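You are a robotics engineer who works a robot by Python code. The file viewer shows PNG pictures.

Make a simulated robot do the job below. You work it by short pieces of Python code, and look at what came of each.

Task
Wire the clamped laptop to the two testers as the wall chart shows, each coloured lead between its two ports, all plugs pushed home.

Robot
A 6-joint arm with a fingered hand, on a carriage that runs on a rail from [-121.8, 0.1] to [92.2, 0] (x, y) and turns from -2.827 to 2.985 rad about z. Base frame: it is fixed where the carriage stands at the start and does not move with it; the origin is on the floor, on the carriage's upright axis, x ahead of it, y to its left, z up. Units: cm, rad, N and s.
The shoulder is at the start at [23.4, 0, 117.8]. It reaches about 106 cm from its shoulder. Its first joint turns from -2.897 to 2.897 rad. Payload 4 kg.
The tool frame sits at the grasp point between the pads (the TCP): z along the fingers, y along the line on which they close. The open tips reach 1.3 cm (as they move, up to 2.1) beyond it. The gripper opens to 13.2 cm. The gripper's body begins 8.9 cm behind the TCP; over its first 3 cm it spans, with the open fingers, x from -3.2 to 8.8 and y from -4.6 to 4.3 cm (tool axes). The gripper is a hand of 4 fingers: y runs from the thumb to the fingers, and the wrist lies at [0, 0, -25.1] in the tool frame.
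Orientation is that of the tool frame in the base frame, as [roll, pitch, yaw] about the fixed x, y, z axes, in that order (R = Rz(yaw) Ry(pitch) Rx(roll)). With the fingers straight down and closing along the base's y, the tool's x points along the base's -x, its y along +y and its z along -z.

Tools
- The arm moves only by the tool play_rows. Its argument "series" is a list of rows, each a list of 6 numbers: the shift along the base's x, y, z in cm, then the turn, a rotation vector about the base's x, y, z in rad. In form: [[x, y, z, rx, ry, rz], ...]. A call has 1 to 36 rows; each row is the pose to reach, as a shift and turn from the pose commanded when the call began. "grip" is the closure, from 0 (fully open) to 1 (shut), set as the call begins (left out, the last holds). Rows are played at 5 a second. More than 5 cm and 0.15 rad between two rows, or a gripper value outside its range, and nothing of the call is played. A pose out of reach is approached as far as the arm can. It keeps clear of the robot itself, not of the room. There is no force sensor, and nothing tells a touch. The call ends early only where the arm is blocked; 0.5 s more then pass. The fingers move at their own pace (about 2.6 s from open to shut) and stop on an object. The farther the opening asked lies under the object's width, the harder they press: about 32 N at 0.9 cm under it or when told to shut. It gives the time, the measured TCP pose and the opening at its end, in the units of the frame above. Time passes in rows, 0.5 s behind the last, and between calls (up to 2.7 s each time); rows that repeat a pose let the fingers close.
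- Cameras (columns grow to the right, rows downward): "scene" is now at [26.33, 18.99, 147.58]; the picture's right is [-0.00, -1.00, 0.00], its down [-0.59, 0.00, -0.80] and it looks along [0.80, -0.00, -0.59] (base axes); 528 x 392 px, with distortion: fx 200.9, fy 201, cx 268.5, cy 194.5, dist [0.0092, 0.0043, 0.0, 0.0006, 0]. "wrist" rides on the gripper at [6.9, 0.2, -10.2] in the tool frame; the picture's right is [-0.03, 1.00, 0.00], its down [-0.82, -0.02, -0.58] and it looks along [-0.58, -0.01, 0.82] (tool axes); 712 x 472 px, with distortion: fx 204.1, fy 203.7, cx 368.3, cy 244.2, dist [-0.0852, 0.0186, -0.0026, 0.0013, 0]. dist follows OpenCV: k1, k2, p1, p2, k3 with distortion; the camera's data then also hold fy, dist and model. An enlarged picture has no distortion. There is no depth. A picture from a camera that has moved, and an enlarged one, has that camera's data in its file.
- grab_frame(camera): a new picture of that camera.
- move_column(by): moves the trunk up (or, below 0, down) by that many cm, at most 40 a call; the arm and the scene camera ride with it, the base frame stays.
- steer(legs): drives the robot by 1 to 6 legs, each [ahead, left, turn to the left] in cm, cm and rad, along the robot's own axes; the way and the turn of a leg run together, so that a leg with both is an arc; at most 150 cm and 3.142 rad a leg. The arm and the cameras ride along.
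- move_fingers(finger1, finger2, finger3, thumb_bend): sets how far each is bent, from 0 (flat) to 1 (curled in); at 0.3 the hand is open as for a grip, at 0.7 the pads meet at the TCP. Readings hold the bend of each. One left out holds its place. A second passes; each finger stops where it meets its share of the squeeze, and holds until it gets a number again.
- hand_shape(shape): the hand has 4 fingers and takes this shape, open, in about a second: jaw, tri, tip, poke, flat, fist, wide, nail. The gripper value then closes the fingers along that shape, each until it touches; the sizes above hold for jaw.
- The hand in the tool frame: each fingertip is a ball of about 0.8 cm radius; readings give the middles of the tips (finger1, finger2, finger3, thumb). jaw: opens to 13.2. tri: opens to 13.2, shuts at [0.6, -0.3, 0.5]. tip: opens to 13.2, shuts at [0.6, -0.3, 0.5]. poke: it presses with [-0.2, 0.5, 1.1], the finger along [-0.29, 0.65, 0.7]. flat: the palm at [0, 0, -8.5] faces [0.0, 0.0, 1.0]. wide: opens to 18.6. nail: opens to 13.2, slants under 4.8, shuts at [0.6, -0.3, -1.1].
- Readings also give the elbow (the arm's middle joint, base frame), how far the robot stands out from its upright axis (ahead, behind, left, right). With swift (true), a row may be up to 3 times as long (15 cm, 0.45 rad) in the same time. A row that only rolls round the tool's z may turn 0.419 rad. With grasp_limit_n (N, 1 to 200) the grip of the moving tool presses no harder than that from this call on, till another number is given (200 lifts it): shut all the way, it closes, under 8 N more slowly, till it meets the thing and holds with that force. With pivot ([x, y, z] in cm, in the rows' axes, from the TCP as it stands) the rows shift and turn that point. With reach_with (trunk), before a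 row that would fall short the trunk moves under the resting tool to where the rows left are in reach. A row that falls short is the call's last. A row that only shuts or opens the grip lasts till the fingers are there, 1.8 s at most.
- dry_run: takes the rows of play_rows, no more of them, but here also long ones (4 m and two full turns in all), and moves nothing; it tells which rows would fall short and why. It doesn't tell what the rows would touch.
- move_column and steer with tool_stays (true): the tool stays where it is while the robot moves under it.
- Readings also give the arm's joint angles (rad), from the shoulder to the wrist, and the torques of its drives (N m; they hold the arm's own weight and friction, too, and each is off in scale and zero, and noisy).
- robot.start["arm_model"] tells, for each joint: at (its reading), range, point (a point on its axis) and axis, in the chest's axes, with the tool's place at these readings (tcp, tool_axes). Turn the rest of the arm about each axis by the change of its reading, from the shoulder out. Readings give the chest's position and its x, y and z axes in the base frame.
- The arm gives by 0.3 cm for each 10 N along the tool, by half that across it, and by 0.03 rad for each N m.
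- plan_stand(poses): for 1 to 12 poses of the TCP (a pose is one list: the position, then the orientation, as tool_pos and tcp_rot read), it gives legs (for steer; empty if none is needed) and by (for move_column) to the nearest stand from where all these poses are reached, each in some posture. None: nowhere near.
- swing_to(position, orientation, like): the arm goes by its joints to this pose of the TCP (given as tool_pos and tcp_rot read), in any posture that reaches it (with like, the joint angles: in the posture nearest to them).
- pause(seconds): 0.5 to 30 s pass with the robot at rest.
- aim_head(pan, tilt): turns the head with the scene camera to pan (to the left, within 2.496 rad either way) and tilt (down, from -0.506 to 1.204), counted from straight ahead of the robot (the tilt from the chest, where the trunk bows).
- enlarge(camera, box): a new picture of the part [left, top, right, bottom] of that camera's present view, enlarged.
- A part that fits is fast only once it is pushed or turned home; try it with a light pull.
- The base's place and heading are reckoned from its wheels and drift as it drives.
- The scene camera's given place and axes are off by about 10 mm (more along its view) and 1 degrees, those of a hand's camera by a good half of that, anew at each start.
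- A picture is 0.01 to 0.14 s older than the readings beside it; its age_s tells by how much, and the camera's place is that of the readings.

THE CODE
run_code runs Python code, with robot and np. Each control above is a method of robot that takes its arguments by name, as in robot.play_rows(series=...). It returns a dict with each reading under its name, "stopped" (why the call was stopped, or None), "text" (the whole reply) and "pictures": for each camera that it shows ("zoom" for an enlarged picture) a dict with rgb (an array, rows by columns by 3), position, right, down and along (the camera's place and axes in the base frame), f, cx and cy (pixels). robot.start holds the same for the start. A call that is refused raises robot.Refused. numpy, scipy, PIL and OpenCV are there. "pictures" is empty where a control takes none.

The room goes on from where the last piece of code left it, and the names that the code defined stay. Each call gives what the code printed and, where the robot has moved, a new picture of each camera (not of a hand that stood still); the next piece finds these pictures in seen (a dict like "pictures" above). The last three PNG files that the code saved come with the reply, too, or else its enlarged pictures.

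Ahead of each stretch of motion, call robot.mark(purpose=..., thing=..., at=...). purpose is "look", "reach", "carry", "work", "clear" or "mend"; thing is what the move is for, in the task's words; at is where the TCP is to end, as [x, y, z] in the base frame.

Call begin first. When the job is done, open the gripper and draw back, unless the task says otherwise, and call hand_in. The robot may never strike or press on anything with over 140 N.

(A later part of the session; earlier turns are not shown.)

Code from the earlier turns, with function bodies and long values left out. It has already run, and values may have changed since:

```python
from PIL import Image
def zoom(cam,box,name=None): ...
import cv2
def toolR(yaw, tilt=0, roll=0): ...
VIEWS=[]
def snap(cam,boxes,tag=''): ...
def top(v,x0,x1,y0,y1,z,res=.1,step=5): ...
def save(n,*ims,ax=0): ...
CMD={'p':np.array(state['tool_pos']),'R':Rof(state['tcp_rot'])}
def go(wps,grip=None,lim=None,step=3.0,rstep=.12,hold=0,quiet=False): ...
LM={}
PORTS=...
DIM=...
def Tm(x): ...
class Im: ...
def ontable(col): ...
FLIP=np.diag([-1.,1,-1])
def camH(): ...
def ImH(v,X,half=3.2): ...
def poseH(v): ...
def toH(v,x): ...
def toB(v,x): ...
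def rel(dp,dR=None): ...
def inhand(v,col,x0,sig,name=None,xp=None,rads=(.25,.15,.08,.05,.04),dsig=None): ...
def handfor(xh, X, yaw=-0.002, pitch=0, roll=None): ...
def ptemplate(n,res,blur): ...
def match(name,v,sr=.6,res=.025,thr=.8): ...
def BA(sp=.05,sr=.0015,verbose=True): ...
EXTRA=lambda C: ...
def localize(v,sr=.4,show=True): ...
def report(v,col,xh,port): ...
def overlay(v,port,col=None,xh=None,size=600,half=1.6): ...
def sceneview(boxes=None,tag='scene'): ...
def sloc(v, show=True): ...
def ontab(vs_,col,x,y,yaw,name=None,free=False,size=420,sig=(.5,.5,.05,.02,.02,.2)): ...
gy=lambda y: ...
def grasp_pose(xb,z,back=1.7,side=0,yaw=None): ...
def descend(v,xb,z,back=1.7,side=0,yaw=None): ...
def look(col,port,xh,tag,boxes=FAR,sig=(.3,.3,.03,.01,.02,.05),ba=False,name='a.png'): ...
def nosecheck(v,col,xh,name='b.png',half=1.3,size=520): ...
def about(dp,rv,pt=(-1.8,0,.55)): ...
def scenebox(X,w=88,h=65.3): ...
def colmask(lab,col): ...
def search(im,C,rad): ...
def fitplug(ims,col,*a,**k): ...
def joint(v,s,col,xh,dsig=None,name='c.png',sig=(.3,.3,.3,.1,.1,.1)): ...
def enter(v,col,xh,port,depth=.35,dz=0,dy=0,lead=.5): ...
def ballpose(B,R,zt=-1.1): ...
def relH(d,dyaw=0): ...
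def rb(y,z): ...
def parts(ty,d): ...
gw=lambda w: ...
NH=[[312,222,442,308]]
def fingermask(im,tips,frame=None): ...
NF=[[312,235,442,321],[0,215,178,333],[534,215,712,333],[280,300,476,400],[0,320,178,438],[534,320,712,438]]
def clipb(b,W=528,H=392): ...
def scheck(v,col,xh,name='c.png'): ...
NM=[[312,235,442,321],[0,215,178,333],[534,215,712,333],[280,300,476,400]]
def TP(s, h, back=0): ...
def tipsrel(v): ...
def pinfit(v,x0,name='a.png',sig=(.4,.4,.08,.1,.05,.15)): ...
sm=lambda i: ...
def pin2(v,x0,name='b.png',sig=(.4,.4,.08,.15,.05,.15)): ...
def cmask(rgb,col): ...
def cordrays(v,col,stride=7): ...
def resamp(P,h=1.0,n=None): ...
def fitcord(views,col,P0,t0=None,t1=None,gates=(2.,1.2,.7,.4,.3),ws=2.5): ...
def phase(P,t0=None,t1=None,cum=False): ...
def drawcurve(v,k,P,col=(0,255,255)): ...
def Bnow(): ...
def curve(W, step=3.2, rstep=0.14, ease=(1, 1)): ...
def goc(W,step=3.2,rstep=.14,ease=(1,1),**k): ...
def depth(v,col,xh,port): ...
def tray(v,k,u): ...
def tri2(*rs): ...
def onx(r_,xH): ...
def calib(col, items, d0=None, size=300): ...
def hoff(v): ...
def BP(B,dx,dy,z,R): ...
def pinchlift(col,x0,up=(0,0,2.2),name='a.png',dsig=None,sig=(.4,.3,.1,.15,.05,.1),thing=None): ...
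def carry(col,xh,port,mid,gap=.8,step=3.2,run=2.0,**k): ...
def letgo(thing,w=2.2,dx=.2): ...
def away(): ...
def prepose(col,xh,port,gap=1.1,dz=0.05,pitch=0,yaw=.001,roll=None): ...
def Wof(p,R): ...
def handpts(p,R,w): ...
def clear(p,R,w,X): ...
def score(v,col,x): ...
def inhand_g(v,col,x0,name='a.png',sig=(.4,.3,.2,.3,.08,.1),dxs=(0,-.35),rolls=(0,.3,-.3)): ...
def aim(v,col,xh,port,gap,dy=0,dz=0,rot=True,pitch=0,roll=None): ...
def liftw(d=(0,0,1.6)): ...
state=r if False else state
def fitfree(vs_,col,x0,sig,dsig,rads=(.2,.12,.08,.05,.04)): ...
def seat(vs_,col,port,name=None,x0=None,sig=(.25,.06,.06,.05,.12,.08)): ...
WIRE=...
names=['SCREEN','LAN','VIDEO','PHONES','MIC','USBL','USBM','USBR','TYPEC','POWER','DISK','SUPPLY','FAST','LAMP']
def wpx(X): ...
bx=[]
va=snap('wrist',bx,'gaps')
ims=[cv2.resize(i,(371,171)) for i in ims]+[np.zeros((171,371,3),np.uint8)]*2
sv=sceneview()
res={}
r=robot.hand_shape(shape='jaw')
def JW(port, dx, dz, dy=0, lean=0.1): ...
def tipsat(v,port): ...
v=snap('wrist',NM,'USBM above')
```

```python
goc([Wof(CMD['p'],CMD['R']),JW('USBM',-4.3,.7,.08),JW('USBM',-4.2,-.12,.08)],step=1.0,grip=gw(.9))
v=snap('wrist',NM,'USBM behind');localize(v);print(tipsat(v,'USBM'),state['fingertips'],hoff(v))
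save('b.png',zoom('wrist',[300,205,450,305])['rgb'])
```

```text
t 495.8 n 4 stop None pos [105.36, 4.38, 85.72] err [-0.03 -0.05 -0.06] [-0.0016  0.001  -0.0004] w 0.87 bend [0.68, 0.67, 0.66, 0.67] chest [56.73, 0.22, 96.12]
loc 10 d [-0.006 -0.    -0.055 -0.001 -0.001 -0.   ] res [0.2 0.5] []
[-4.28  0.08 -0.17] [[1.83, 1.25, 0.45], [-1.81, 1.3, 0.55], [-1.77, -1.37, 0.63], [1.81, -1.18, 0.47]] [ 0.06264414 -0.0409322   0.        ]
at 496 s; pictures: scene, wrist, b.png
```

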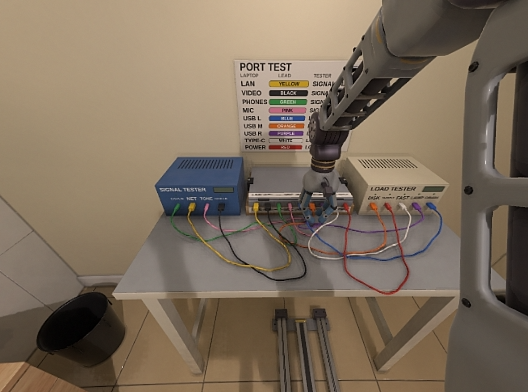

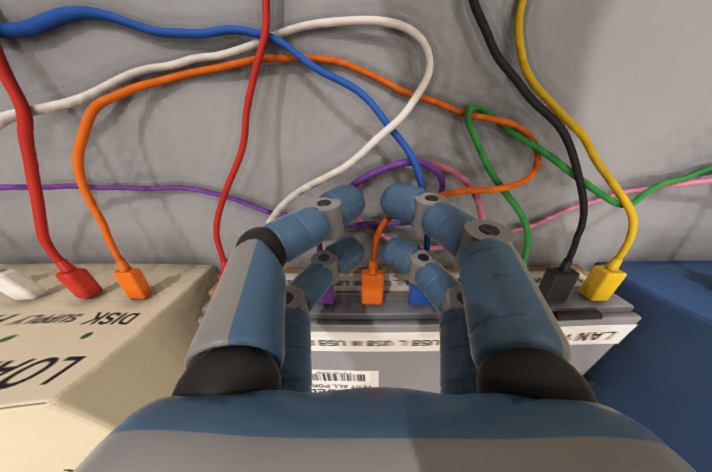

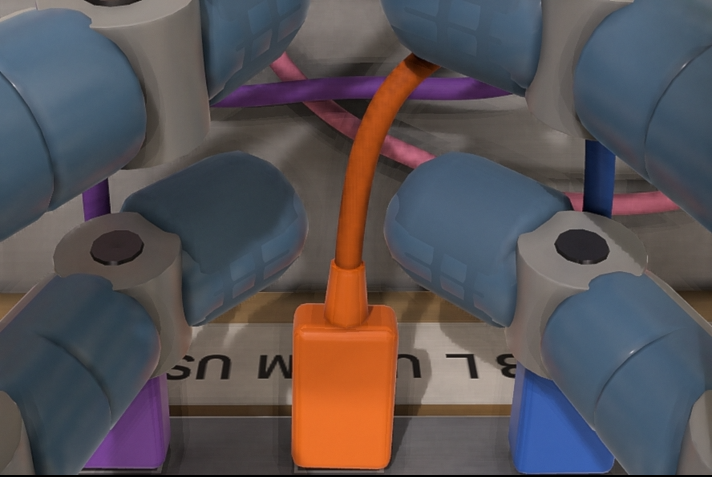

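```python
robot.mark(purpose='work',thing='orange lead plug in USB M',at=(CMD['p']+[1,0,0]).tolist())
go([rel([.45,0,0])+(.45,),rel([1.5,0,0])+(.35,)],grip=gw(.58),hold=1)
v=snap('wrist',NM,'USBM press');localize(v);print(tipsat(v,'USBM'),state['fingertips'],poseH(v)[0]-CMD['p'],state['joint torques'])
xx,im_=seat([v],'orange','USBM',sig=(.25,.03,.03,.05,.12,.08))
xx,im0=seat([VIEWS[-2]],'orange','USBM',sig=(.25,.03,.03,.05,.12,.08))
save('b.png',zoom('wrist',[300,215,450,315])['rgb'],im0[0],im_[0],ax=1)
```

```text
t 497.1 n 5 stop None pos [106.35, 4.38, 85.83] err [-0.54 -0.05  0.05] [-0.0016  0.007  -0.0024] w 0.61 bend [0.68, 0.67, 0.68, 0.68] chest [56.84, 0.1, 95.98]
loc 11 d [-0.068 -0.045 -0.016  0.    -0.     0.   ] res [0.3 0.6] []
[-3.17  0.03 -0.12] [[1.84, 1.04, 0.49], [-1.83, 1.24, 0.6], [-1.81, -1.26, 0.63], [1.9, -1.05, 0.55]] [-0.46953651 -0.03313263  0.12906483] [0.03, -19.88, -0.12, -11.04, -0.17, -2.65, -0.14]
USBM front-port [-0.11  0.01  0.01] rpy [ 0.014 -0.067  0.027] sd [0.02 0.01 0.03 0.01 0.03 0.  ]
USBM front-port [-0.16  0.04  0.06] rpy [-0.001 -0.084 -0.035] sd [0.02 0.01 0.02 0.01 0.01 0.  ]
at 497 s; pictures: scene, wrist, b.png
```

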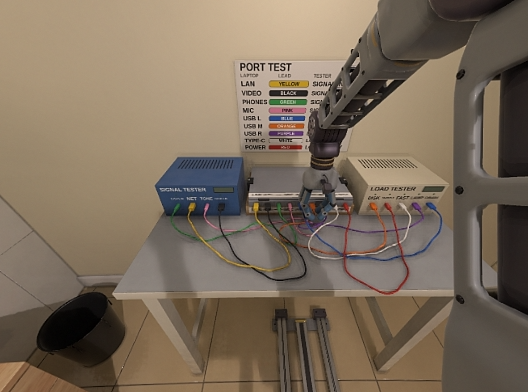

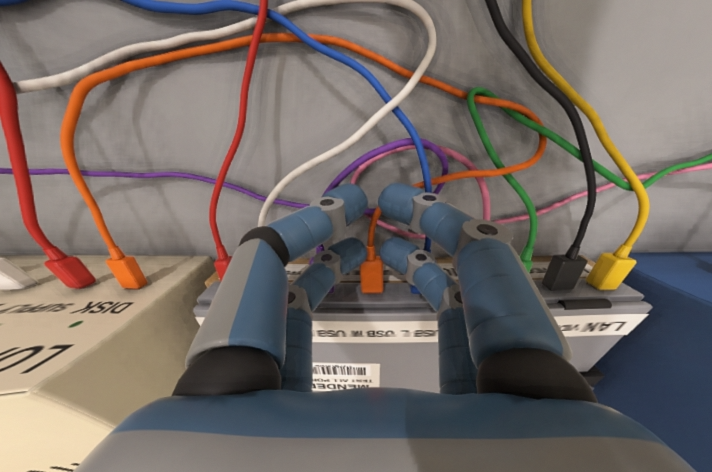

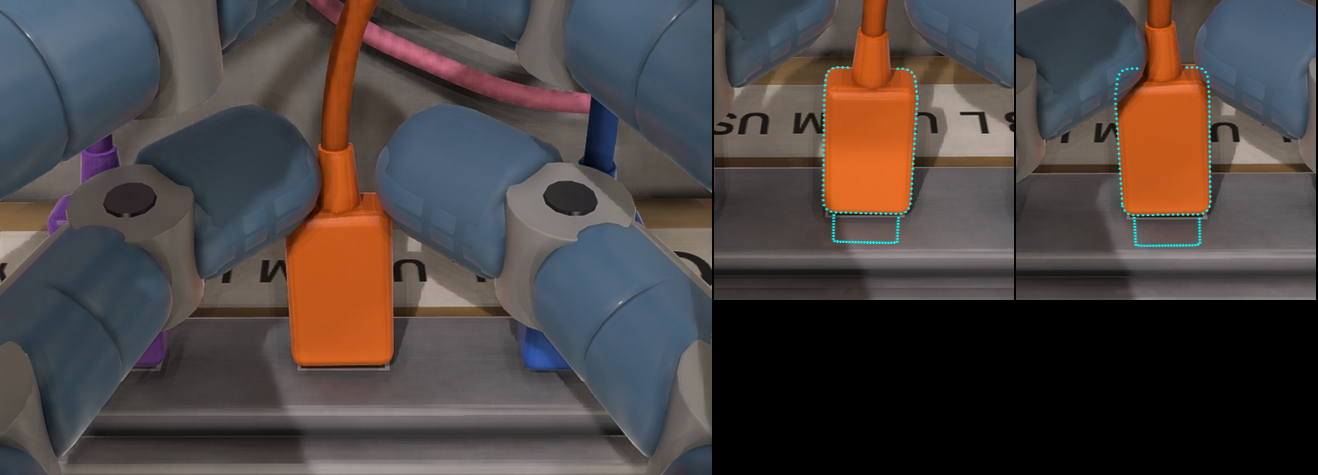

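```python
import inspect
print(CMD)
v=snap('wrist',NM);localize(v);print(tipsat(v,'USBM'))
print(seat([v],'orange','USBM',sig=(.25,.03,.03,.05,.12,.08)))
```

```text
{'p': array([106.88615149,   4.42506527,  85.7757903 ]), 'R': array([[-0.99500417,  0.        , -0.09983342],
       [ 0.        ,  1.        ,  0.        ],
       [ 0.09983342,  0.        , -0.99500417]])}
loc 11 d [-0.068 -0.045 -0.016  0.    -0.     0.   ] res [0.3 0.6] []
[-3.17  0.03 -0.12]
USBM front-port [-0.11  0.01  0.01] rpy [ 0.014 -0.068  0.027] sd [0.02 0.01 0.03 0.01 0.03 0.  ]
(array([111.21799016,   4.35257803,  85.22631746,   0.01355758,  -0.0681284 ,   0.02714665]), [array([[[ 96,  89,  84],
        [ 98,  91,  86],
        [ 97,  90,  85],
        ...,
        [ 64,  58,  54],
        [ 67,  60,  56],
        [ 68,  62,  57]],

       [[ 97,  90,  86],
        [ 98,  91,  87],
        [ 98,  90,  86],
        ...,
        [ 69,  62,  59],
        [ 68,  62,  57],
        [ 68,  62,  57]],

       [[ 99,  91,  88],
        [ 98,  90,  88],
        [ 99,  91,  88],
        ...,
        [ 71,  65,  60],
        [ 71,  66,  61],
        [ 71,  65,  60]],

       ...,

       [[ 71,  67,  64],
        [ 70,  65,  62],
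        [ 69,  64,  62],
        ...,
        [120, 112, 113],
        [120, 112, 113],
        [120, 113, 113]],

       [[ 74,  70,  67],
        [ 74,  69,  66],
        [ 74,  69,  67],
        ...,
        [126, 118, 119],
        [126, 117, 118],
        [125, 117, 118]],

       [[ 74,  70,  66],
        [ 74,  70,  66],
        [ 73,  69,  66],
        ...,
        [127, 120, 120],
        [126, 118, 119],
        [124, 117, 117]]], shape=(300, 300, 3), dtype=uint8)])
at 497 s; pictures: 2099_zoom.png, 2100_zoom.png, 2101_zoom.png
```

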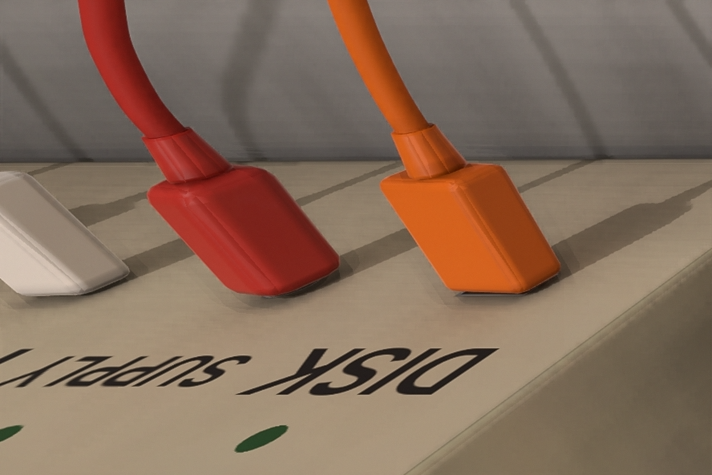

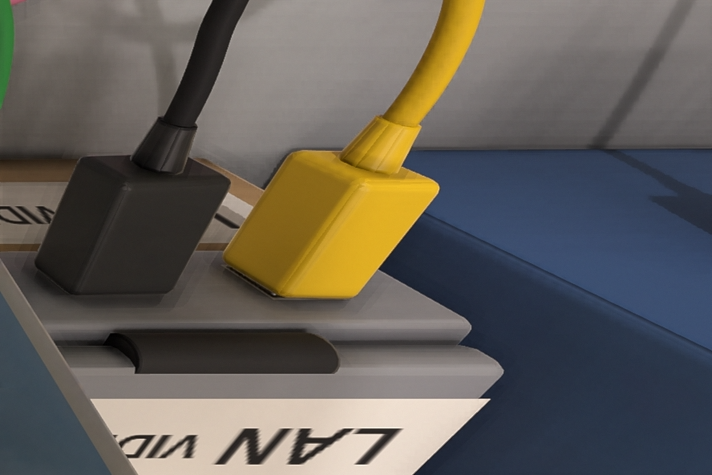

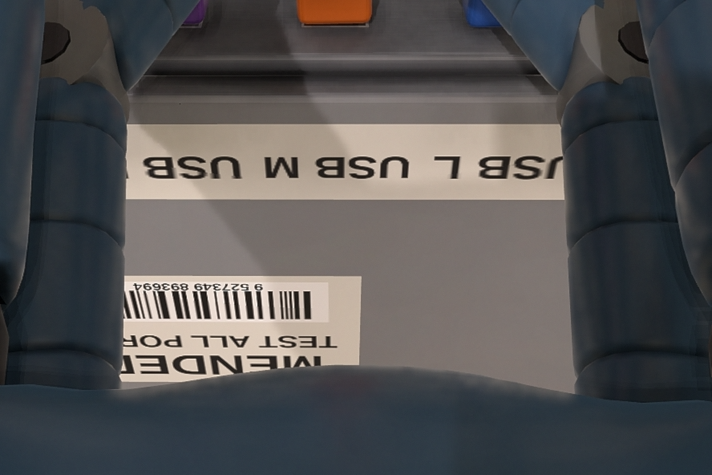

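```python
print(DIM)
print(NM,NH,NF)
z=robot.enlarge(camera='wrist',box=[310,170,430,250])
```

```text
{'audio': [2.66, 1.0, 1.0, 0.35, 1.38, 0.33, 0.33], 'usb': [2.605, 1.572, 0.975, 0.205, 0.9, 1.178, 0.45], 'c': [2.62, 1.29, 0.8, 0.2, 0.66, 0.815, 0.25], 'dc': [2.63, 1.195, 1.095, 0.3, 0.91, 0.54, 0.54], 'lan': [2.63, 1.495, 1.295, 0.2, 1.2, 1.165, 0.8], 'hdmi': [2.61, 1.955, 1.08, 0.15, 0.92, 1.4, 0.445]}
[[312, 235, 442, 321], [0, 215, 178, 333], [534, 215, 712, 333], [280, 300, 476, 400]] [[312, 222, 442, 308]] [[312, 235, 442, 321], [0, 215, 178, 333], [534, 215, 712, 333], [280, 300, 476, 400], [0, 320, 178, 438], [534, 320, 712, 438]]
at 497 s; pictures: 2102_zoom.png
```

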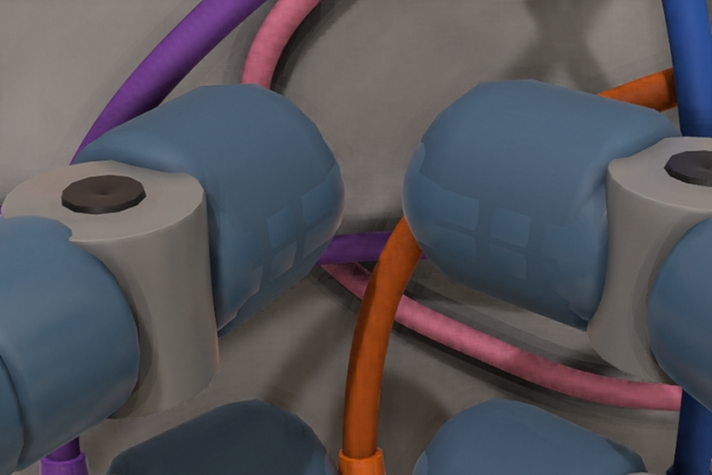

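```python
z=robot.enlarge(camera='wrist',box=[322,245,422,312])
print(state['tool_pos'],state['width'])
```

```text
[106.35, 4.38, 85.83] 0.61
at 497 s; pictures: 2103_zoom.png
```

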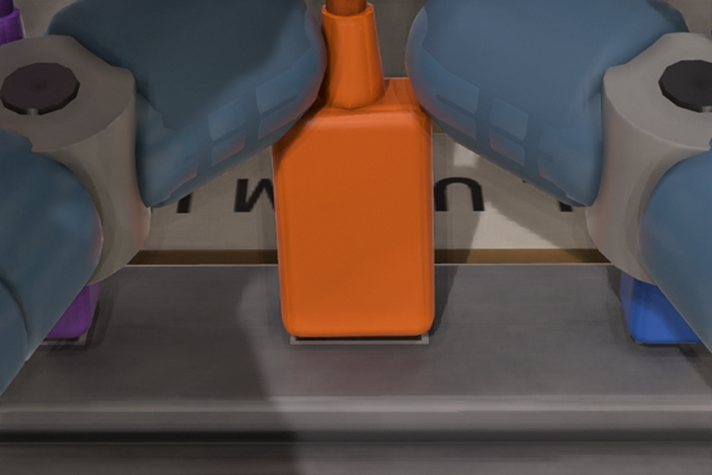

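```python
robot.mark(purpose='work',thing='orange plug in USB M',at=list((CMD['p']+[.35,0,.12]).round(1)))
r=go([rel([.35,0,.12])],step=.18,hold=1)
v=snap('wrist',NM);localize(v);print(tipsat(v,'USBM'),(poseH(v)[0]-CMD['p']).round(2))
_=seat([v],'orange','USBM',sig=(.25,.03,.03,.05,.12,.08))
z=zoom('wrist',[322,245,422,312],'a.png')
```

```text
t 498.4 n 4 stop None pos [107.18, 4.41, 85.87] err [-0.06 -0.02 -0.03] [-0.0016  0.003  -0.0024] w 0.63 bend [0.68, 0.66, 0.66, 0.68] chest [56.88, 0.1, 95.97]
loc 12 d [ 0.047  0.044  0.011 -0.001  0.    -0.   ] res [0.2 0.5] []
[-2.42  0.02 -0.05] [-0.06 -0.05  0.09]
USBM front-port [-0.1   0.02  0.06] rpy [-0.001 -0.073 -0.009] sd [0.02 0.01 0.02 0.01 0.02 0.  ]
at 498 s; pictures: scene, wrist, a.png
```

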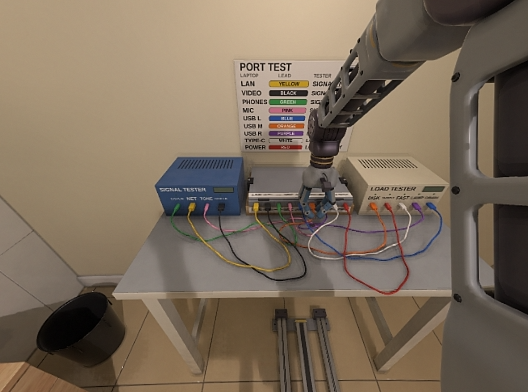

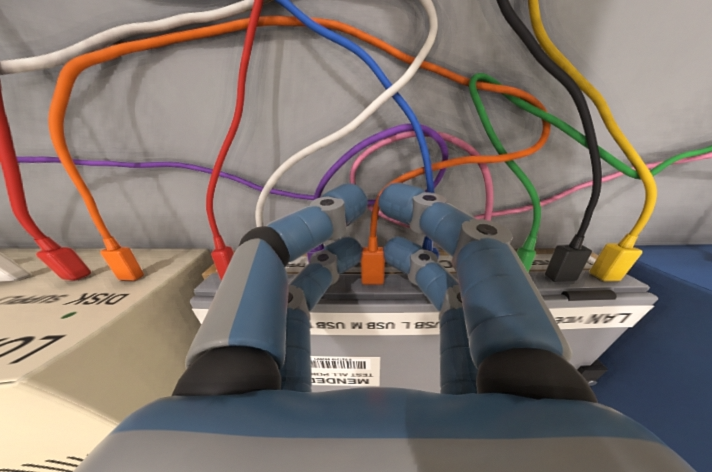

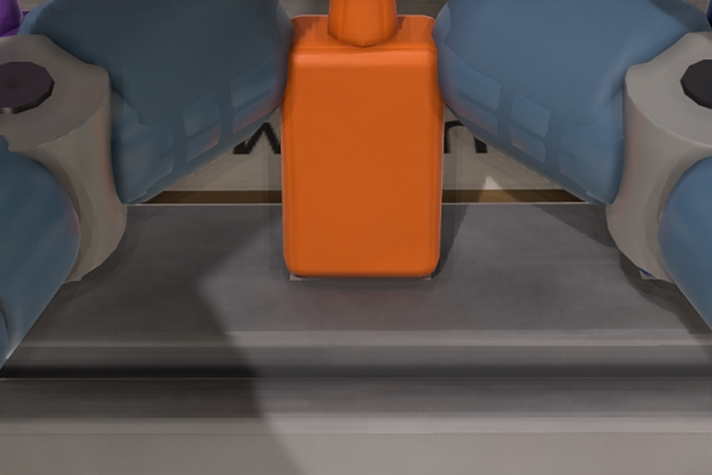

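```python
print(state['fingertips'])
z=zoom('scene',[290,188,350,232],'a.png')
sv=sceneview();sloc(sv)
for n in ('USBL','USBR','TYPEC','POWER'): _=seat([sv],WIRE[n],n,sig=(.25,.03,.03,.05,.12,.08))
Image.fromarray(z['rgb']).save('a.png')
```

```text
[[1.84, 1.04, 0.49], [-1.79, 1.37, 0.63], [-1.82, -1.38, 0.66], [1.9, -1.05, 0.55]]
loc 62 d [ 0.022  0.003 -0.003 -0.    -0.     0.   ] res [0.2 0.6] []
USBL front-port [0. 0. 0.] rpy [ 0. -0.  0.] sd [0.25 0.03 0.03 0.05 0.12 0.08]
USBR front-port [0. 0. 0.] rpy [0. 0. 0.] sd [0.25 0.03 0.03 0.05 0.12 0.08]
TYPEC front-port [ 0.03  0.   -0.  ] rpy [-0.     0.038 -0.009] sd [0.08 0.02 0.03 0.05 0.03 0.02]
POWER front-port [-0.14 -0.   -0.  ] rpy [-0.023 -0.092 -0.011] sd [0.04 0.02 0.03 0.03 0.02 0.01]
at 498 s; pictures: a.png
```

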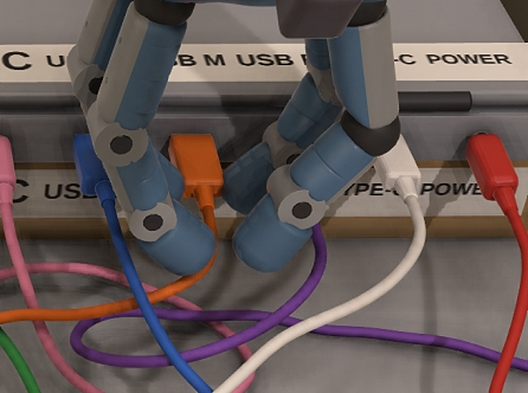

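```python
robot.mark(purpose='work',thing='orange plug in USB M',at=list((CMD['p']+[.75,0,.08]).round(1)))
r=go([rel([.75,0,.08])],step=.25,hold=1)
v=snap('wrist',NM);localize(v);print(tipsat(v,'USBM'),(poseH(v)[0]-CMD['p']).round(2))
_=seat([v],'orange','USBM',sig=(.25,.03,.03,.05,.12,.08))
z=zoom('wrist',[322,235,422,302],'a.png')
```

```text
t 500.0 n 5 stop None pos [107.55, 4.49, 85.96] err [-0.44  0.06 -0.02] [-0.0006  0.007  -0.0015] w 0.63 bend [0.68, 0.66, 0.66, 0.68] chest [56.86, 0.1, 95.98]
loc 12 d [-0.163 -0.032 -0.014  0.     0.001 -0.001] res [0.2 0.7] []
[-1.96 -0.02  0.03] [-0.38 -0.02  0.09]
USBM front-port [-0.05  0.03  0.06] rpy [-0.009 -0.074 -0.018] sd [0.02 0.01 0.02 0.01 0.02 0.  ]
at 500 s; pictures: scene, wrist, a.png
```

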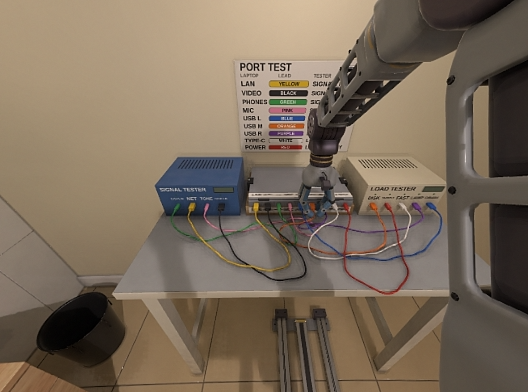

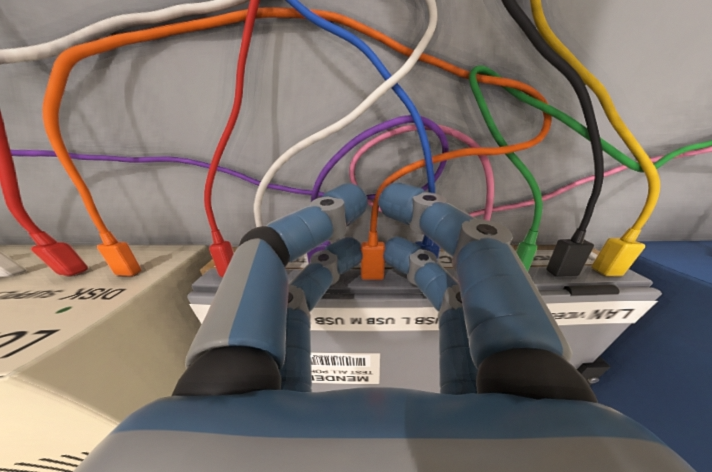

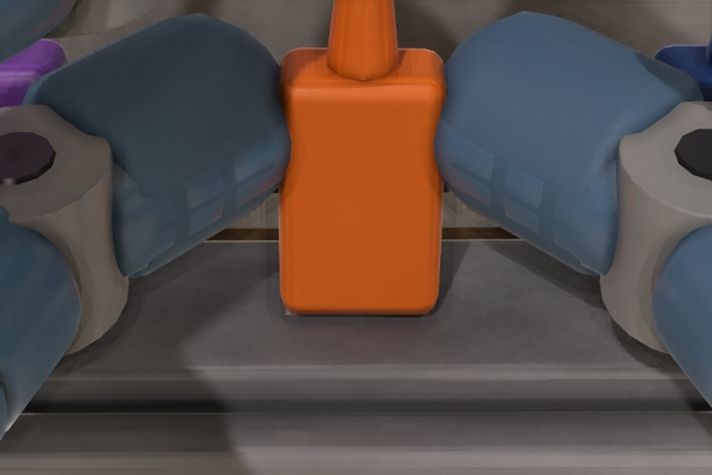

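```python
W=JW('USBR',-4.45,2.0)
robot.mark(purpose='clear',thing='orange plug in USB M',at=list((CMD['p']+[-1.5,0,2]).round(1)))
r=go([rel([-.36,0,0])],grip=gw(1.95),hold=2)
print(state['fingertips'])
v=snap('wrist',NM);localize(v);print(tipsat(v,'USBM'),(poseH(v)[0]-CMD['p']).round(2))
_=seat([v],'orange','USBM',sig=(.25,.03,.03,.05,.12,.08))
z=zoom('wrist',[322,235,422,302],'a.png')
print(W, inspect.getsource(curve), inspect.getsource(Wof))
```

```text
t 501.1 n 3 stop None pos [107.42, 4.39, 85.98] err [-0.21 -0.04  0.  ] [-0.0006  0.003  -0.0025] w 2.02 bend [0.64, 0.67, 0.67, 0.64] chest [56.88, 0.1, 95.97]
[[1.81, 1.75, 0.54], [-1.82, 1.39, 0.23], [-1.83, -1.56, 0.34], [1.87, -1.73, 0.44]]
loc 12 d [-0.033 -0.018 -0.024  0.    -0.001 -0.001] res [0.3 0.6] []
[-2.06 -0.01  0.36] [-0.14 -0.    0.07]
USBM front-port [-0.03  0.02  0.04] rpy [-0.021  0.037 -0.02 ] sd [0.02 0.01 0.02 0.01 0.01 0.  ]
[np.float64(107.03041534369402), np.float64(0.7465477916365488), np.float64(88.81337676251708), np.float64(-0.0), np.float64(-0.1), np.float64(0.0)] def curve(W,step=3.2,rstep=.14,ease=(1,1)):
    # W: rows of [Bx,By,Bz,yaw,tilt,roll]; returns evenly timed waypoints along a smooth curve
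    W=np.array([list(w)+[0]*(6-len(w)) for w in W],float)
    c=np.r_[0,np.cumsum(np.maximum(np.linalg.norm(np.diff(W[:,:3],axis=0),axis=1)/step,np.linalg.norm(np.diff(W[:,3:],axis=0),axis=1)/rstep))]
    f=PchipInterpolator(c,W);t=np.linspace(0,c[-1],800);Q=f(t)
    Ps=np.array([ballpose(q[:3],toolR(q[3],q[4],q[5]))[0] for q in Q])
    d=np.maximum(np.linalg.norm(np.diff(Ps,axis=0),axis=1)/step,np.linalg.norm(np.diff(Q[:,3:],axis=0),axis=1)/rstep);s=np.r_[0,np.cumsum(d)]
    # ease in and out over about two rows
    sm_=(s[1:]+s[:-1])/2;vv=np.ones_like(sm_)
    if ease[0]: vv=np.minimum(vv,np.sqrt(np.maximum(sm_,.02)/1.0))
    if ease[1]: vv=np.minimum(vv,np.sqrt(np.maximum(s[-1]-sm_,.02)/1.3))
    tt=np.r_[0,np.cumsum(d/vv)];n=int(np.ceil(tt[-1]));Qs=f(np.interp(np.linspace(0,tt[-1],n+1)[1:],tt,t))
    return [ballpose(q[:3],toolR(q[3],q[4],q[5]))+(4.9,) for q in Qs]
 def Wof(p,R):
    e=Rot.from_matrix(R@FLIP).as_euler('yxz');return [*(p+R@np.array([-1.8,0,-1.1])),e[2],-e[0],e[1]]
at 501 s; pictures: scene, wrist, a.png
```

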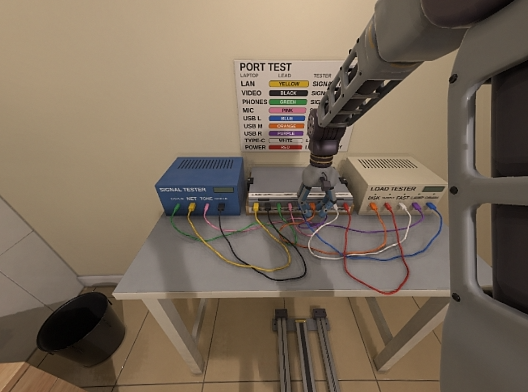

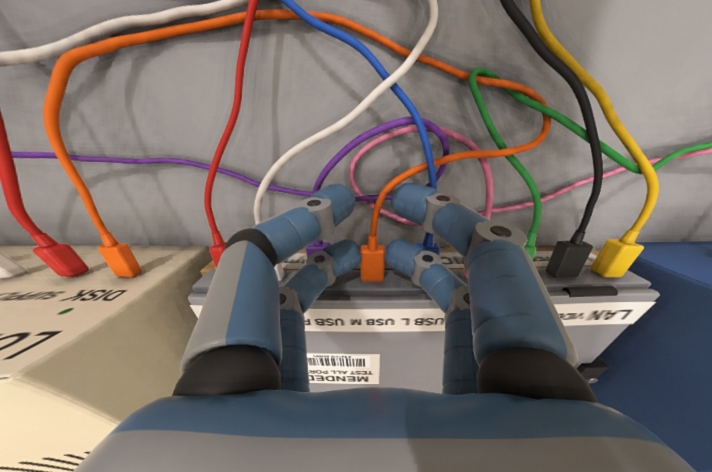

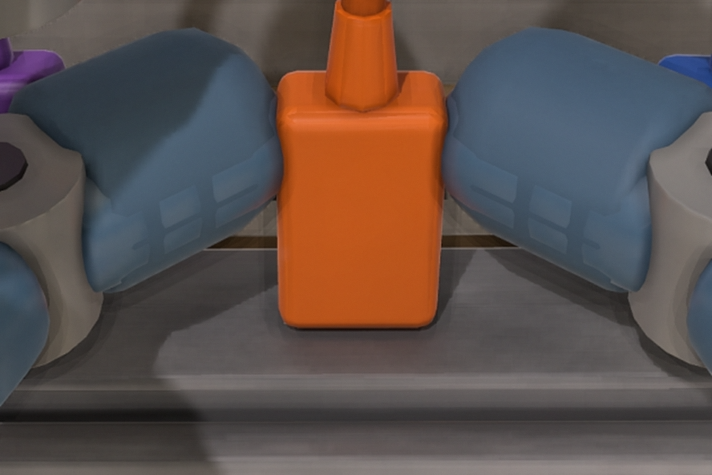

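```python
W=JW('USBR',-4.45,2.2)
W0=Wof(CMD['p'],CMD['R'])
W1=np.array(W0)+[-.1,0,1.0,0,0,0];W2=np.array(W0)+[-.9,-.6,2.2,0,0,0]
robot.mark(purpose='clear',thing='orange plug in USB M',at=[105.2,.75,88.1])
r=goc([W0,W1,W2,W],step=1.2)
print(state['fingertips'])
v=snap('wrist',NM);localize(v);print(tipsat(v,'USBR'),(poseH(v)[0]-CMD['p']).round(2))
_=seat([v],'purple','USBR',sig=(.25,.03,.03,.05,.12,.08))
sv=sceneview();sloc(sv)
for n in ('USBL','USBM','USBR','TYPEC','POWER'): _=seat([sv],WIRE[n],n,sig=(.25,.03,.03,.05,.12,.08))
z=zoom('scene',[290,188,350,232],'b.png')
z=zoom('wrist',[290,235,450,342],'a.png')
```

```text
t 503.1 n 8 stop None pos [105.05, 0.63, 87.99] err [-0.08 -0.12 -0.11] [-0.0006  0.002  -0.0035] w 1.96 bend [0.64, 0.64, 0.64, 0.64] chest [56.88, 0.1, 95.97]
[[1.81, 1.75, 0.54], [-1.78, 1.76, 0.48], [-1.73, -1.74, 0.51], [1.87, -1.73, 0.44]]
loc 18 d [-0.01  -0.109  0.058  0.002 -0.001 -0.   ] res [0.4 1.6] []
[-4.52  0.03  2.18] [-0.03  0.02 -0.03]
USBR front-port [-0.11 -0.01  0.04] rpy [-0.002 -0.124  0.007] sd [0.02 0.01 0.02 0.02 0.02 0.  ]
loc 64 d [ 0.02  -0.002 -0.004 -0.    -0.    -0.   ] res [0.2 0.6] []
USBL front-port [-0.07  0.   -0.  ] rpy [-0.002  0.007 -0.028] sd [0.06 0.02 0.03 0.03 0.03 0.01]
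USBM front-port [ 0.01  0.01 -0.  ] rpy [-0.011  0.019 -0.025] sd [0.04 0.01 0.03 0.02 0.02 0.01]
USBR front-port [-0.08  0.   -0.  ] rpy [ 0.001 -0.077 -0.001] sd [0.05 0.02 0.03 0.03 0.05 0.02]
TYPEC front-port [0. 0. 0.] rpy [0. 0. 0.] sd [0.25 0.03 0.03 0.05 0.12 0.08]
POWER front-port [-0.03  0.   -0.  ] rpy [-0.    -0.053 -0.024] sd [0.2  0.03 0.03 0.05 0.08 0.04]
at 503 s; pictures: scene, wrist, b.png, a.png
```

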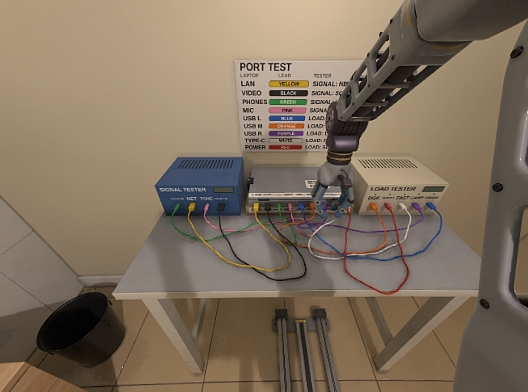

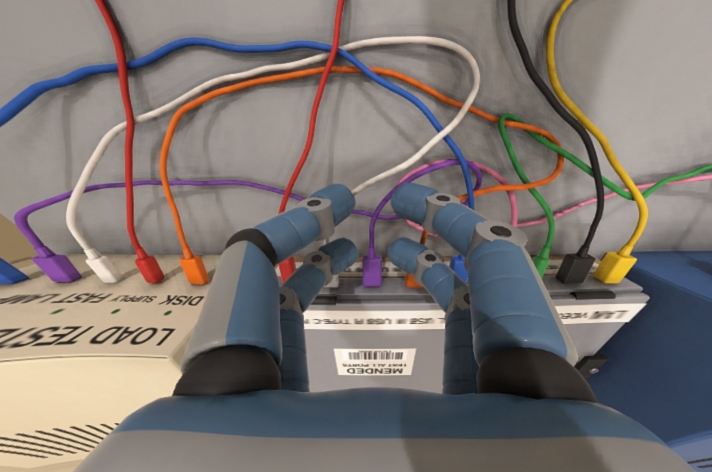

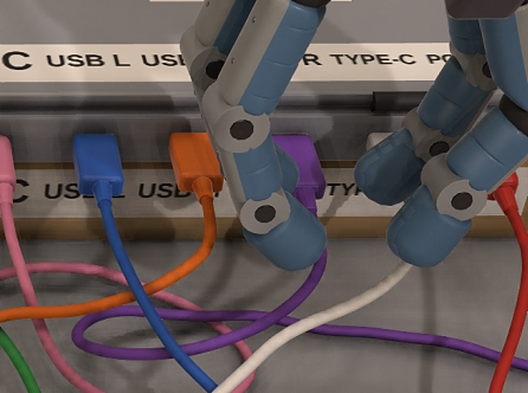

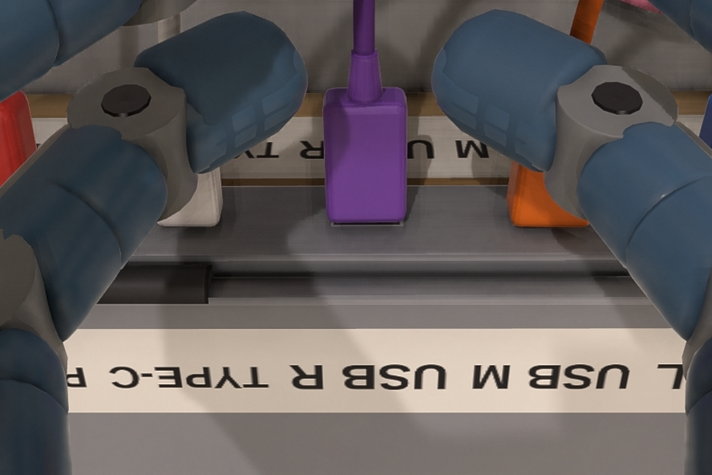

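```python
port='USBR';col='purple'
W=JW(port,-3.75,-.22)
robot.mark(purpose='reach',thing='purple plug in USB R',at=list(np.round(ballpose(np.array(W[:3]),CMD['R'])[0],1)))
r=goc([Wof(CMD['p'],CMD['R']),JW(port,-4.25,.5),W],step=1.0,grip=gw(.9))
print(state['fingertips'])
v=snap('wrist',NM);localize(v);print(tipsat(v,port),(poseH(v)[0]-CMD['p']).round(2))
_=seat([v],col,port,sig=(.25,.03,.03,.05,.12,.08))
z=zoom('wrist',[312,225,432,305],'a.png')
```

```text
t 504.5 n 5 stop None pos [105.77, 0.74, 85.62] err [-0.06 -0.01 -0.06] [-0.0026  0.004  -0.0023] w 0.94 bend [0.67, 0.67, 0.67, 0.67] chest [56.88, 0.1, 95.97]
[[1.84, 1.24, 0.53], [-1.78, 1.2, 0.54], [-1.81, -1.24, 0.47], [1.98, -1.16, 0.44]]
loc 9 d [-0.027 -0.015  0.011  0.    -0.001 -0.   ] res [0.1 0.3] []
[-3.78 -0.09 -0.19] [-0.02 -0.06  0.04]
USBR front-port [-0.14 -0.01  0.05] rpy [-0.002 -0.111  0.008] sd [0.02 0.01 0.02 0.01 0.01 0.  ]
at 504 s; pictures: scene, wrist, a.png
```

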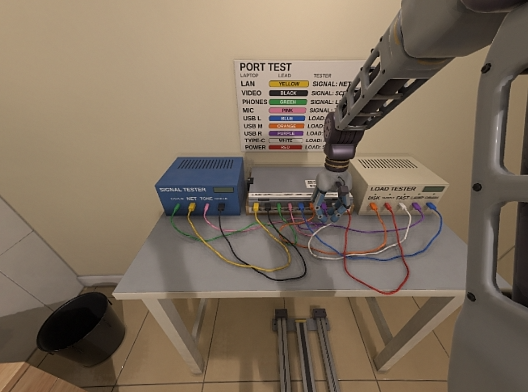

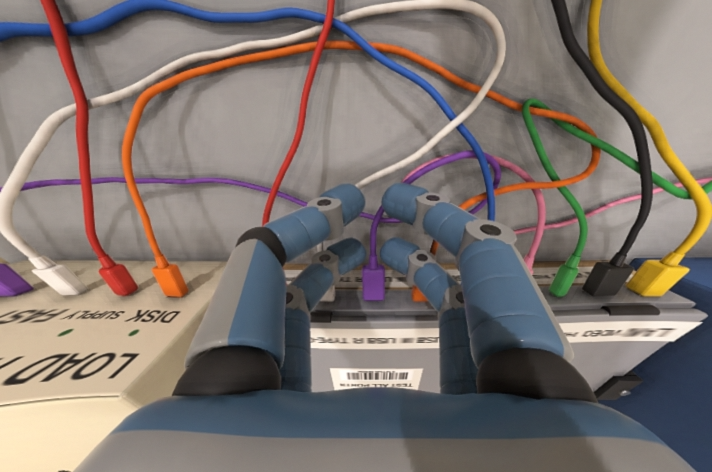

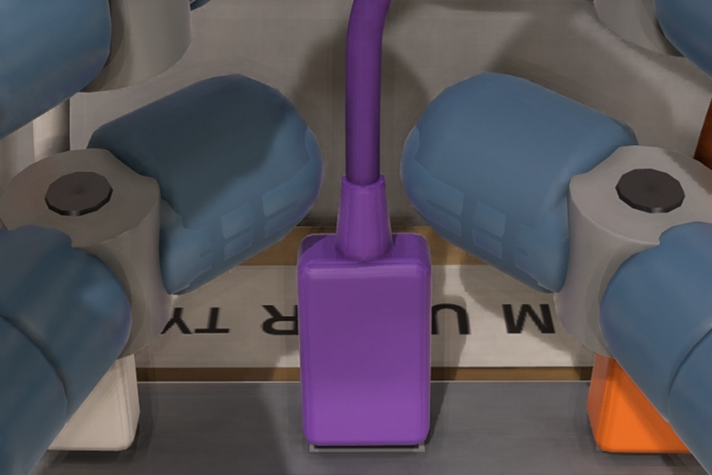

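```python
robot.mark(purpose='work',thing='purple plug in USB R',at=list((CMD['p']+[1.0,.05,.25]).round(1)))
r=go([rel([.35,.05,0])+(.35,),rel([1.0,.05,.25])+(.25,)],grip=gw(.58),hold=1)
print(state['fingertips'])
v=snap('wrist',NM);localize(v);print(tipsat(v,port),(poseH(v)[0]-CMD['p']).round(2))
_=seat([v],col,port,sig=(.25,.03,.03,.05,.12,.08))
z=zoom('wrist',[312,230,432,310],'a.png')
```

```text
t 506.1 n 6 stop None pos [106.44, 0.78, 85.79] err [-0.39 -0.02 -0.14] [-0.0016  0.008  -0.0034] w 0.6 bend [0.68, 0.67, 0.67, 0.68] chest [56.86, 0.1, 95.98]
[[1.82, 1.14, 0.51], [-1.87, 1.21, 0.74], [-1.83, -1.27, 0.63], [1.85, -1.09, 0.44]]
loc 17 d [-0.118  0.032  0.092 -0.001 -0.    -0.001] res [0.2 0.8] []
[-3.11  0.04 -0.19] [-0.38  0.02 -0.02]
USBR front-port [-0.1  -0.02  0.03] rpy [ 0.004 -0.123  0.036] sd [0.02 0.01 0.02 0.01 0.02 0.  ]
at 506 s; pictures: scene, wrist, a.png
```

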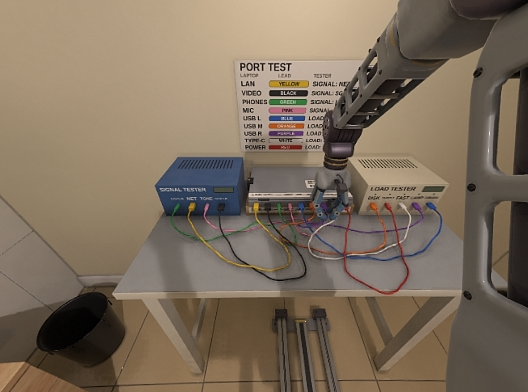

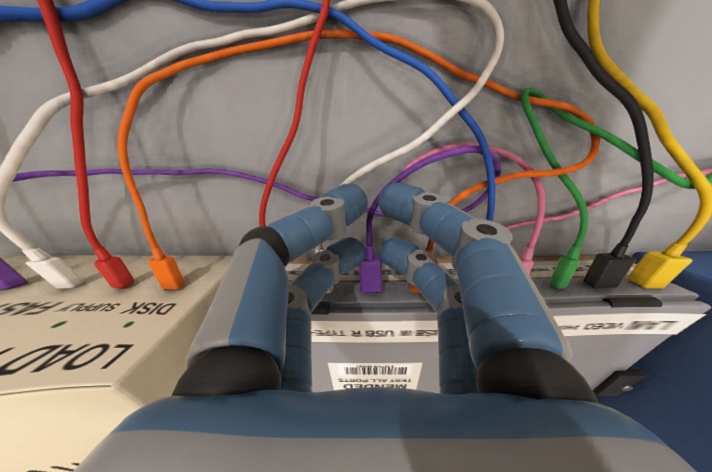

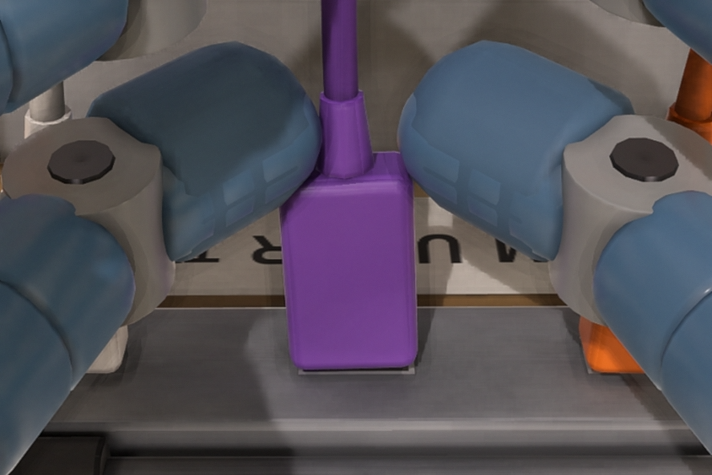

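```python
r=go([rel([.1,0,.3])],step=.16,hold=1)
print(state['fingertips'])
v=snap('wrist',NM);localize(v);print(tipsat(v,port),(poseH(v)[0]-CMD['p']).round(2))
_=seat([v],col,port,sig=(.25,.03,.03,.05,.12,.08))
z=zoom('wrist',[312,230,432,310],'a.png')
```

```text
t 507.1 n 3 stop None pos [106.4, 0.84, 86.11] err [-0.53  0.04 -0.12] [-0.0016  0.01   -0.0054] w 0.63 bend [0.68, 0.68, 0.67, 0.68] chest [56.86, 0.1, 95.98]
[[1.82, 1.14, 0.51], [-1.68, 1.21, 0.5], [-1.78, -1.22, 0.53], [1.85, -1.09, 0.44]]
loc 16 d [ 0.035 -0.03  -0.039  0.    -0.    -0.001] res [0.2 0.7] []
[-3.18  0.03  0.24] [-0.45 -0.01 -0.08]
USBR front-port [-0.06 -0.02  0.04] rpy [ 0.007 -0.021  0.041] sd [0.02 0.01 0.02 0.01 0.02 0.  ]
at 507 s; pictures: scene, wrist, a.png
```

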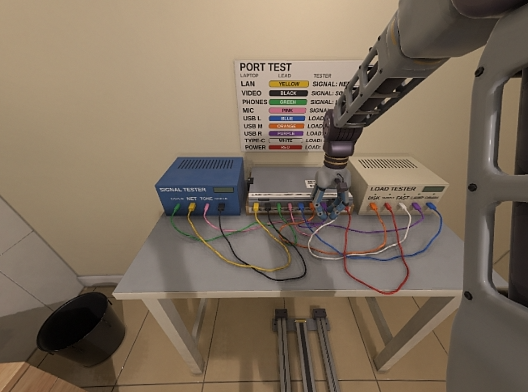

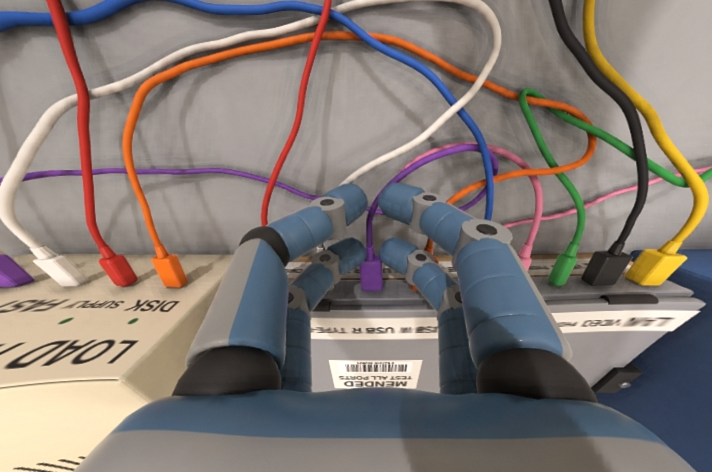

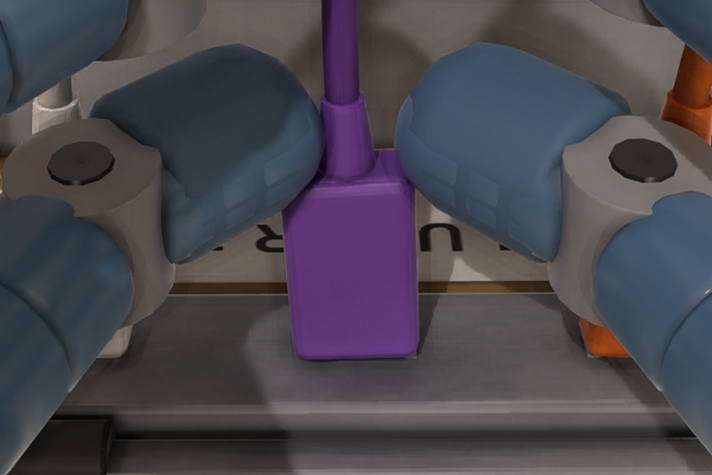

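```python
robot.mark(purpose='clear',thing='purple plug in USB R',at=list((CMD['p']+[-1.5,0,0]).round(1)))
r=go([rel([-.75,0,0])+(.4,),rel([-1.5,0,0.1])+(.75,)],grip=gw(1.0))
port='POWER';col='red'
W=JW(port,-3.85,-.15)
robot.mark(purpose='reach',thing='red plug in POWER',at=list(np.round(ballpose(np.array(W[:3]),CMD['R'])[0],1)))
r=goc([Wof(CMD['p'],CMD['R']),JW('USBR',-4.3,1.6,-.3),JW('TYPEC',-4.4,2.5),JW(port,-4.3,1.7,.15)],step=1.8,ease=(1,1))
v=snap('wrist',NM);localize(v);print(tipsat(v,port),(poseH(v)[0]-CMD['p']).round(2))
_=seat([v],col,port,sig=(.25,.03,.03,.05,.12,.08))
sv=sceneview();sloc(sv)
for n in ('USBL','USBM','USBR'): _=seat([sv],WIRE[n],n,sig=(.25,.03,.03,.05,.12,.08))
z=zoom('wrist',[312,225,432,305],'a.png')
```

```text
t 508.2 n 4 stop None pos [105.31, 0.82, 86.28] err [-0.12  0.02 -0.05] [-0.0006  0.001  -0.0005] w 0.93 bend [0.67, 0.67, 0.67, 0.67] chest [56.88, 0.1, 95.97]
t 510.0 n 7 stop None pos [105.26, -6.32, 87.66] err [-0.02 -0.02  0.06] [-0.0016  0.004  -0.0004] w 0.94 bend [0.67, 0.67, 0.67, 0.67] chest [56.88, 0.1, 95.97]
loc 21 d [ 0.008 -0.005 -0.035  0.    -0.     0.   ] res [0.6 1.3] []
[-4.3   0.14  1.76] [-0.01 -0.01  0.04]
POWER front-port [-0.03  0.   -0.02] rpy [-0.032 -0.173  0.002] sd [0.03 0.01 0.03 0.02 0.04 0.  ]
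loc 63 d [ 0.019 -0.004 -0.003 -0.    -0.    -0.   ] res [0.2 0.6] []
USBL front-port [-0.06  0.01 -0.  ] rpy [ 0.014 -0.004 -0.023] sd [0.04 0.01 0.03 0.02 0.04 0.01]
USBM front-port [-0.02  0.02 -0.01] rpy [-0.011  0.017 -0.035] sd [0.04 0.01 0.03 0.02 0.01 0.01]
USBR front-port [-0.02  0.01 -0.  ] rpy [0.006 0.014 0.007] sd [0.04 0.01 0.03 0.02 0.01 0.01]
at 510 s; pictures: scene, wrist, a.png
```

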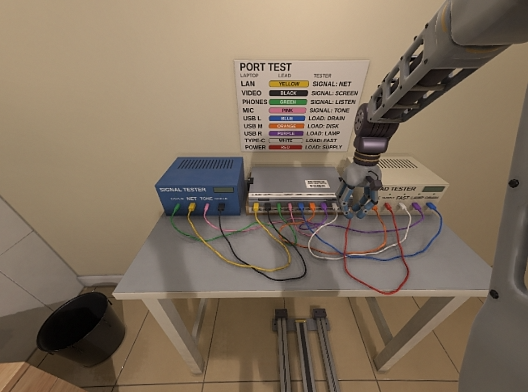

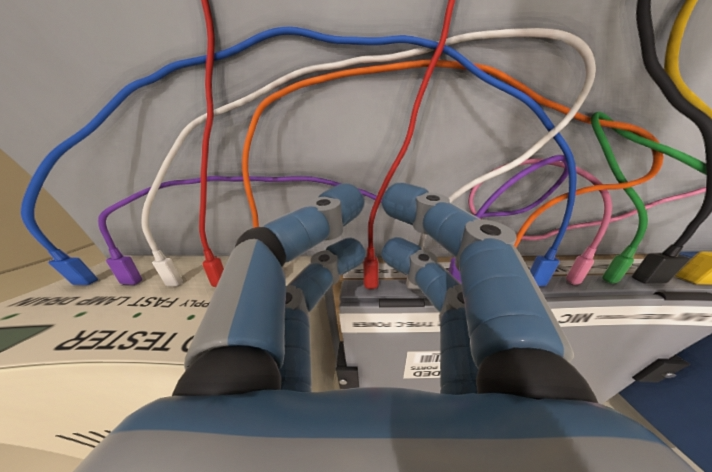

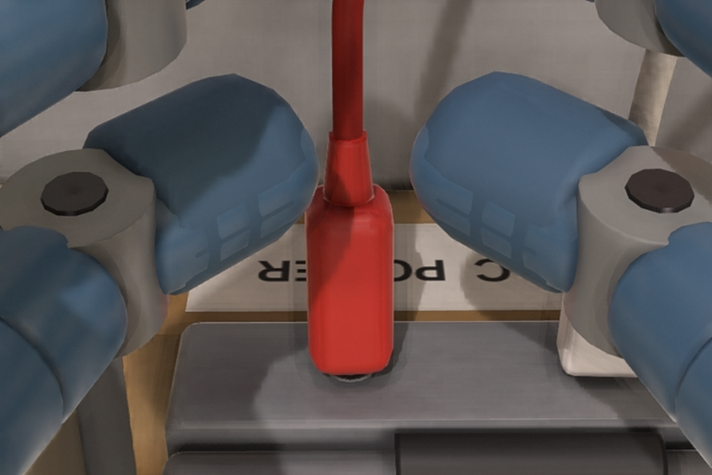

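```python
r=goc([Wof(CMD['p'],CMD['R']),JW(port,-4.1,.3,-.0),JW(port,-3.6,-.27,-.0)],step=1.0)
v=snap('wrist',NM);localize(v);print(tipsat(v,port),(poseH(v)[0]-CMD['p']).round(2))
_=seat([v],col,port,sig=(.25,.03,.03,.05,.12,.08))
z=zoom('wrist',[312,230,432,310],'a.png')
```

```text
t 511.3 n 5 stop None pos [105.94, -6.53, 85.67] err [-0.04 -0.08  0.04] [-0.0026  0.004  -0.0003] w 0.94 bend [0.67, 0.67, 0.67, 0.67] chest [56.88, 0.1, 95.97]
loc 7 d [-0.031 -0.026 -0.032  0.    -0.001  0.002] res [0.2 0.4] []
[-3.57 -0.09 -0.19] [ 0.02 -0.08  0.06]
POWER front-port [-0.05  0.01 -0.01] rpy [-0.018 -0.145  0.006] sd [0.04 0.   0.03 0.01 0.03 0.  ]
at 511 s; pictures: scene, wrist, a.png
```

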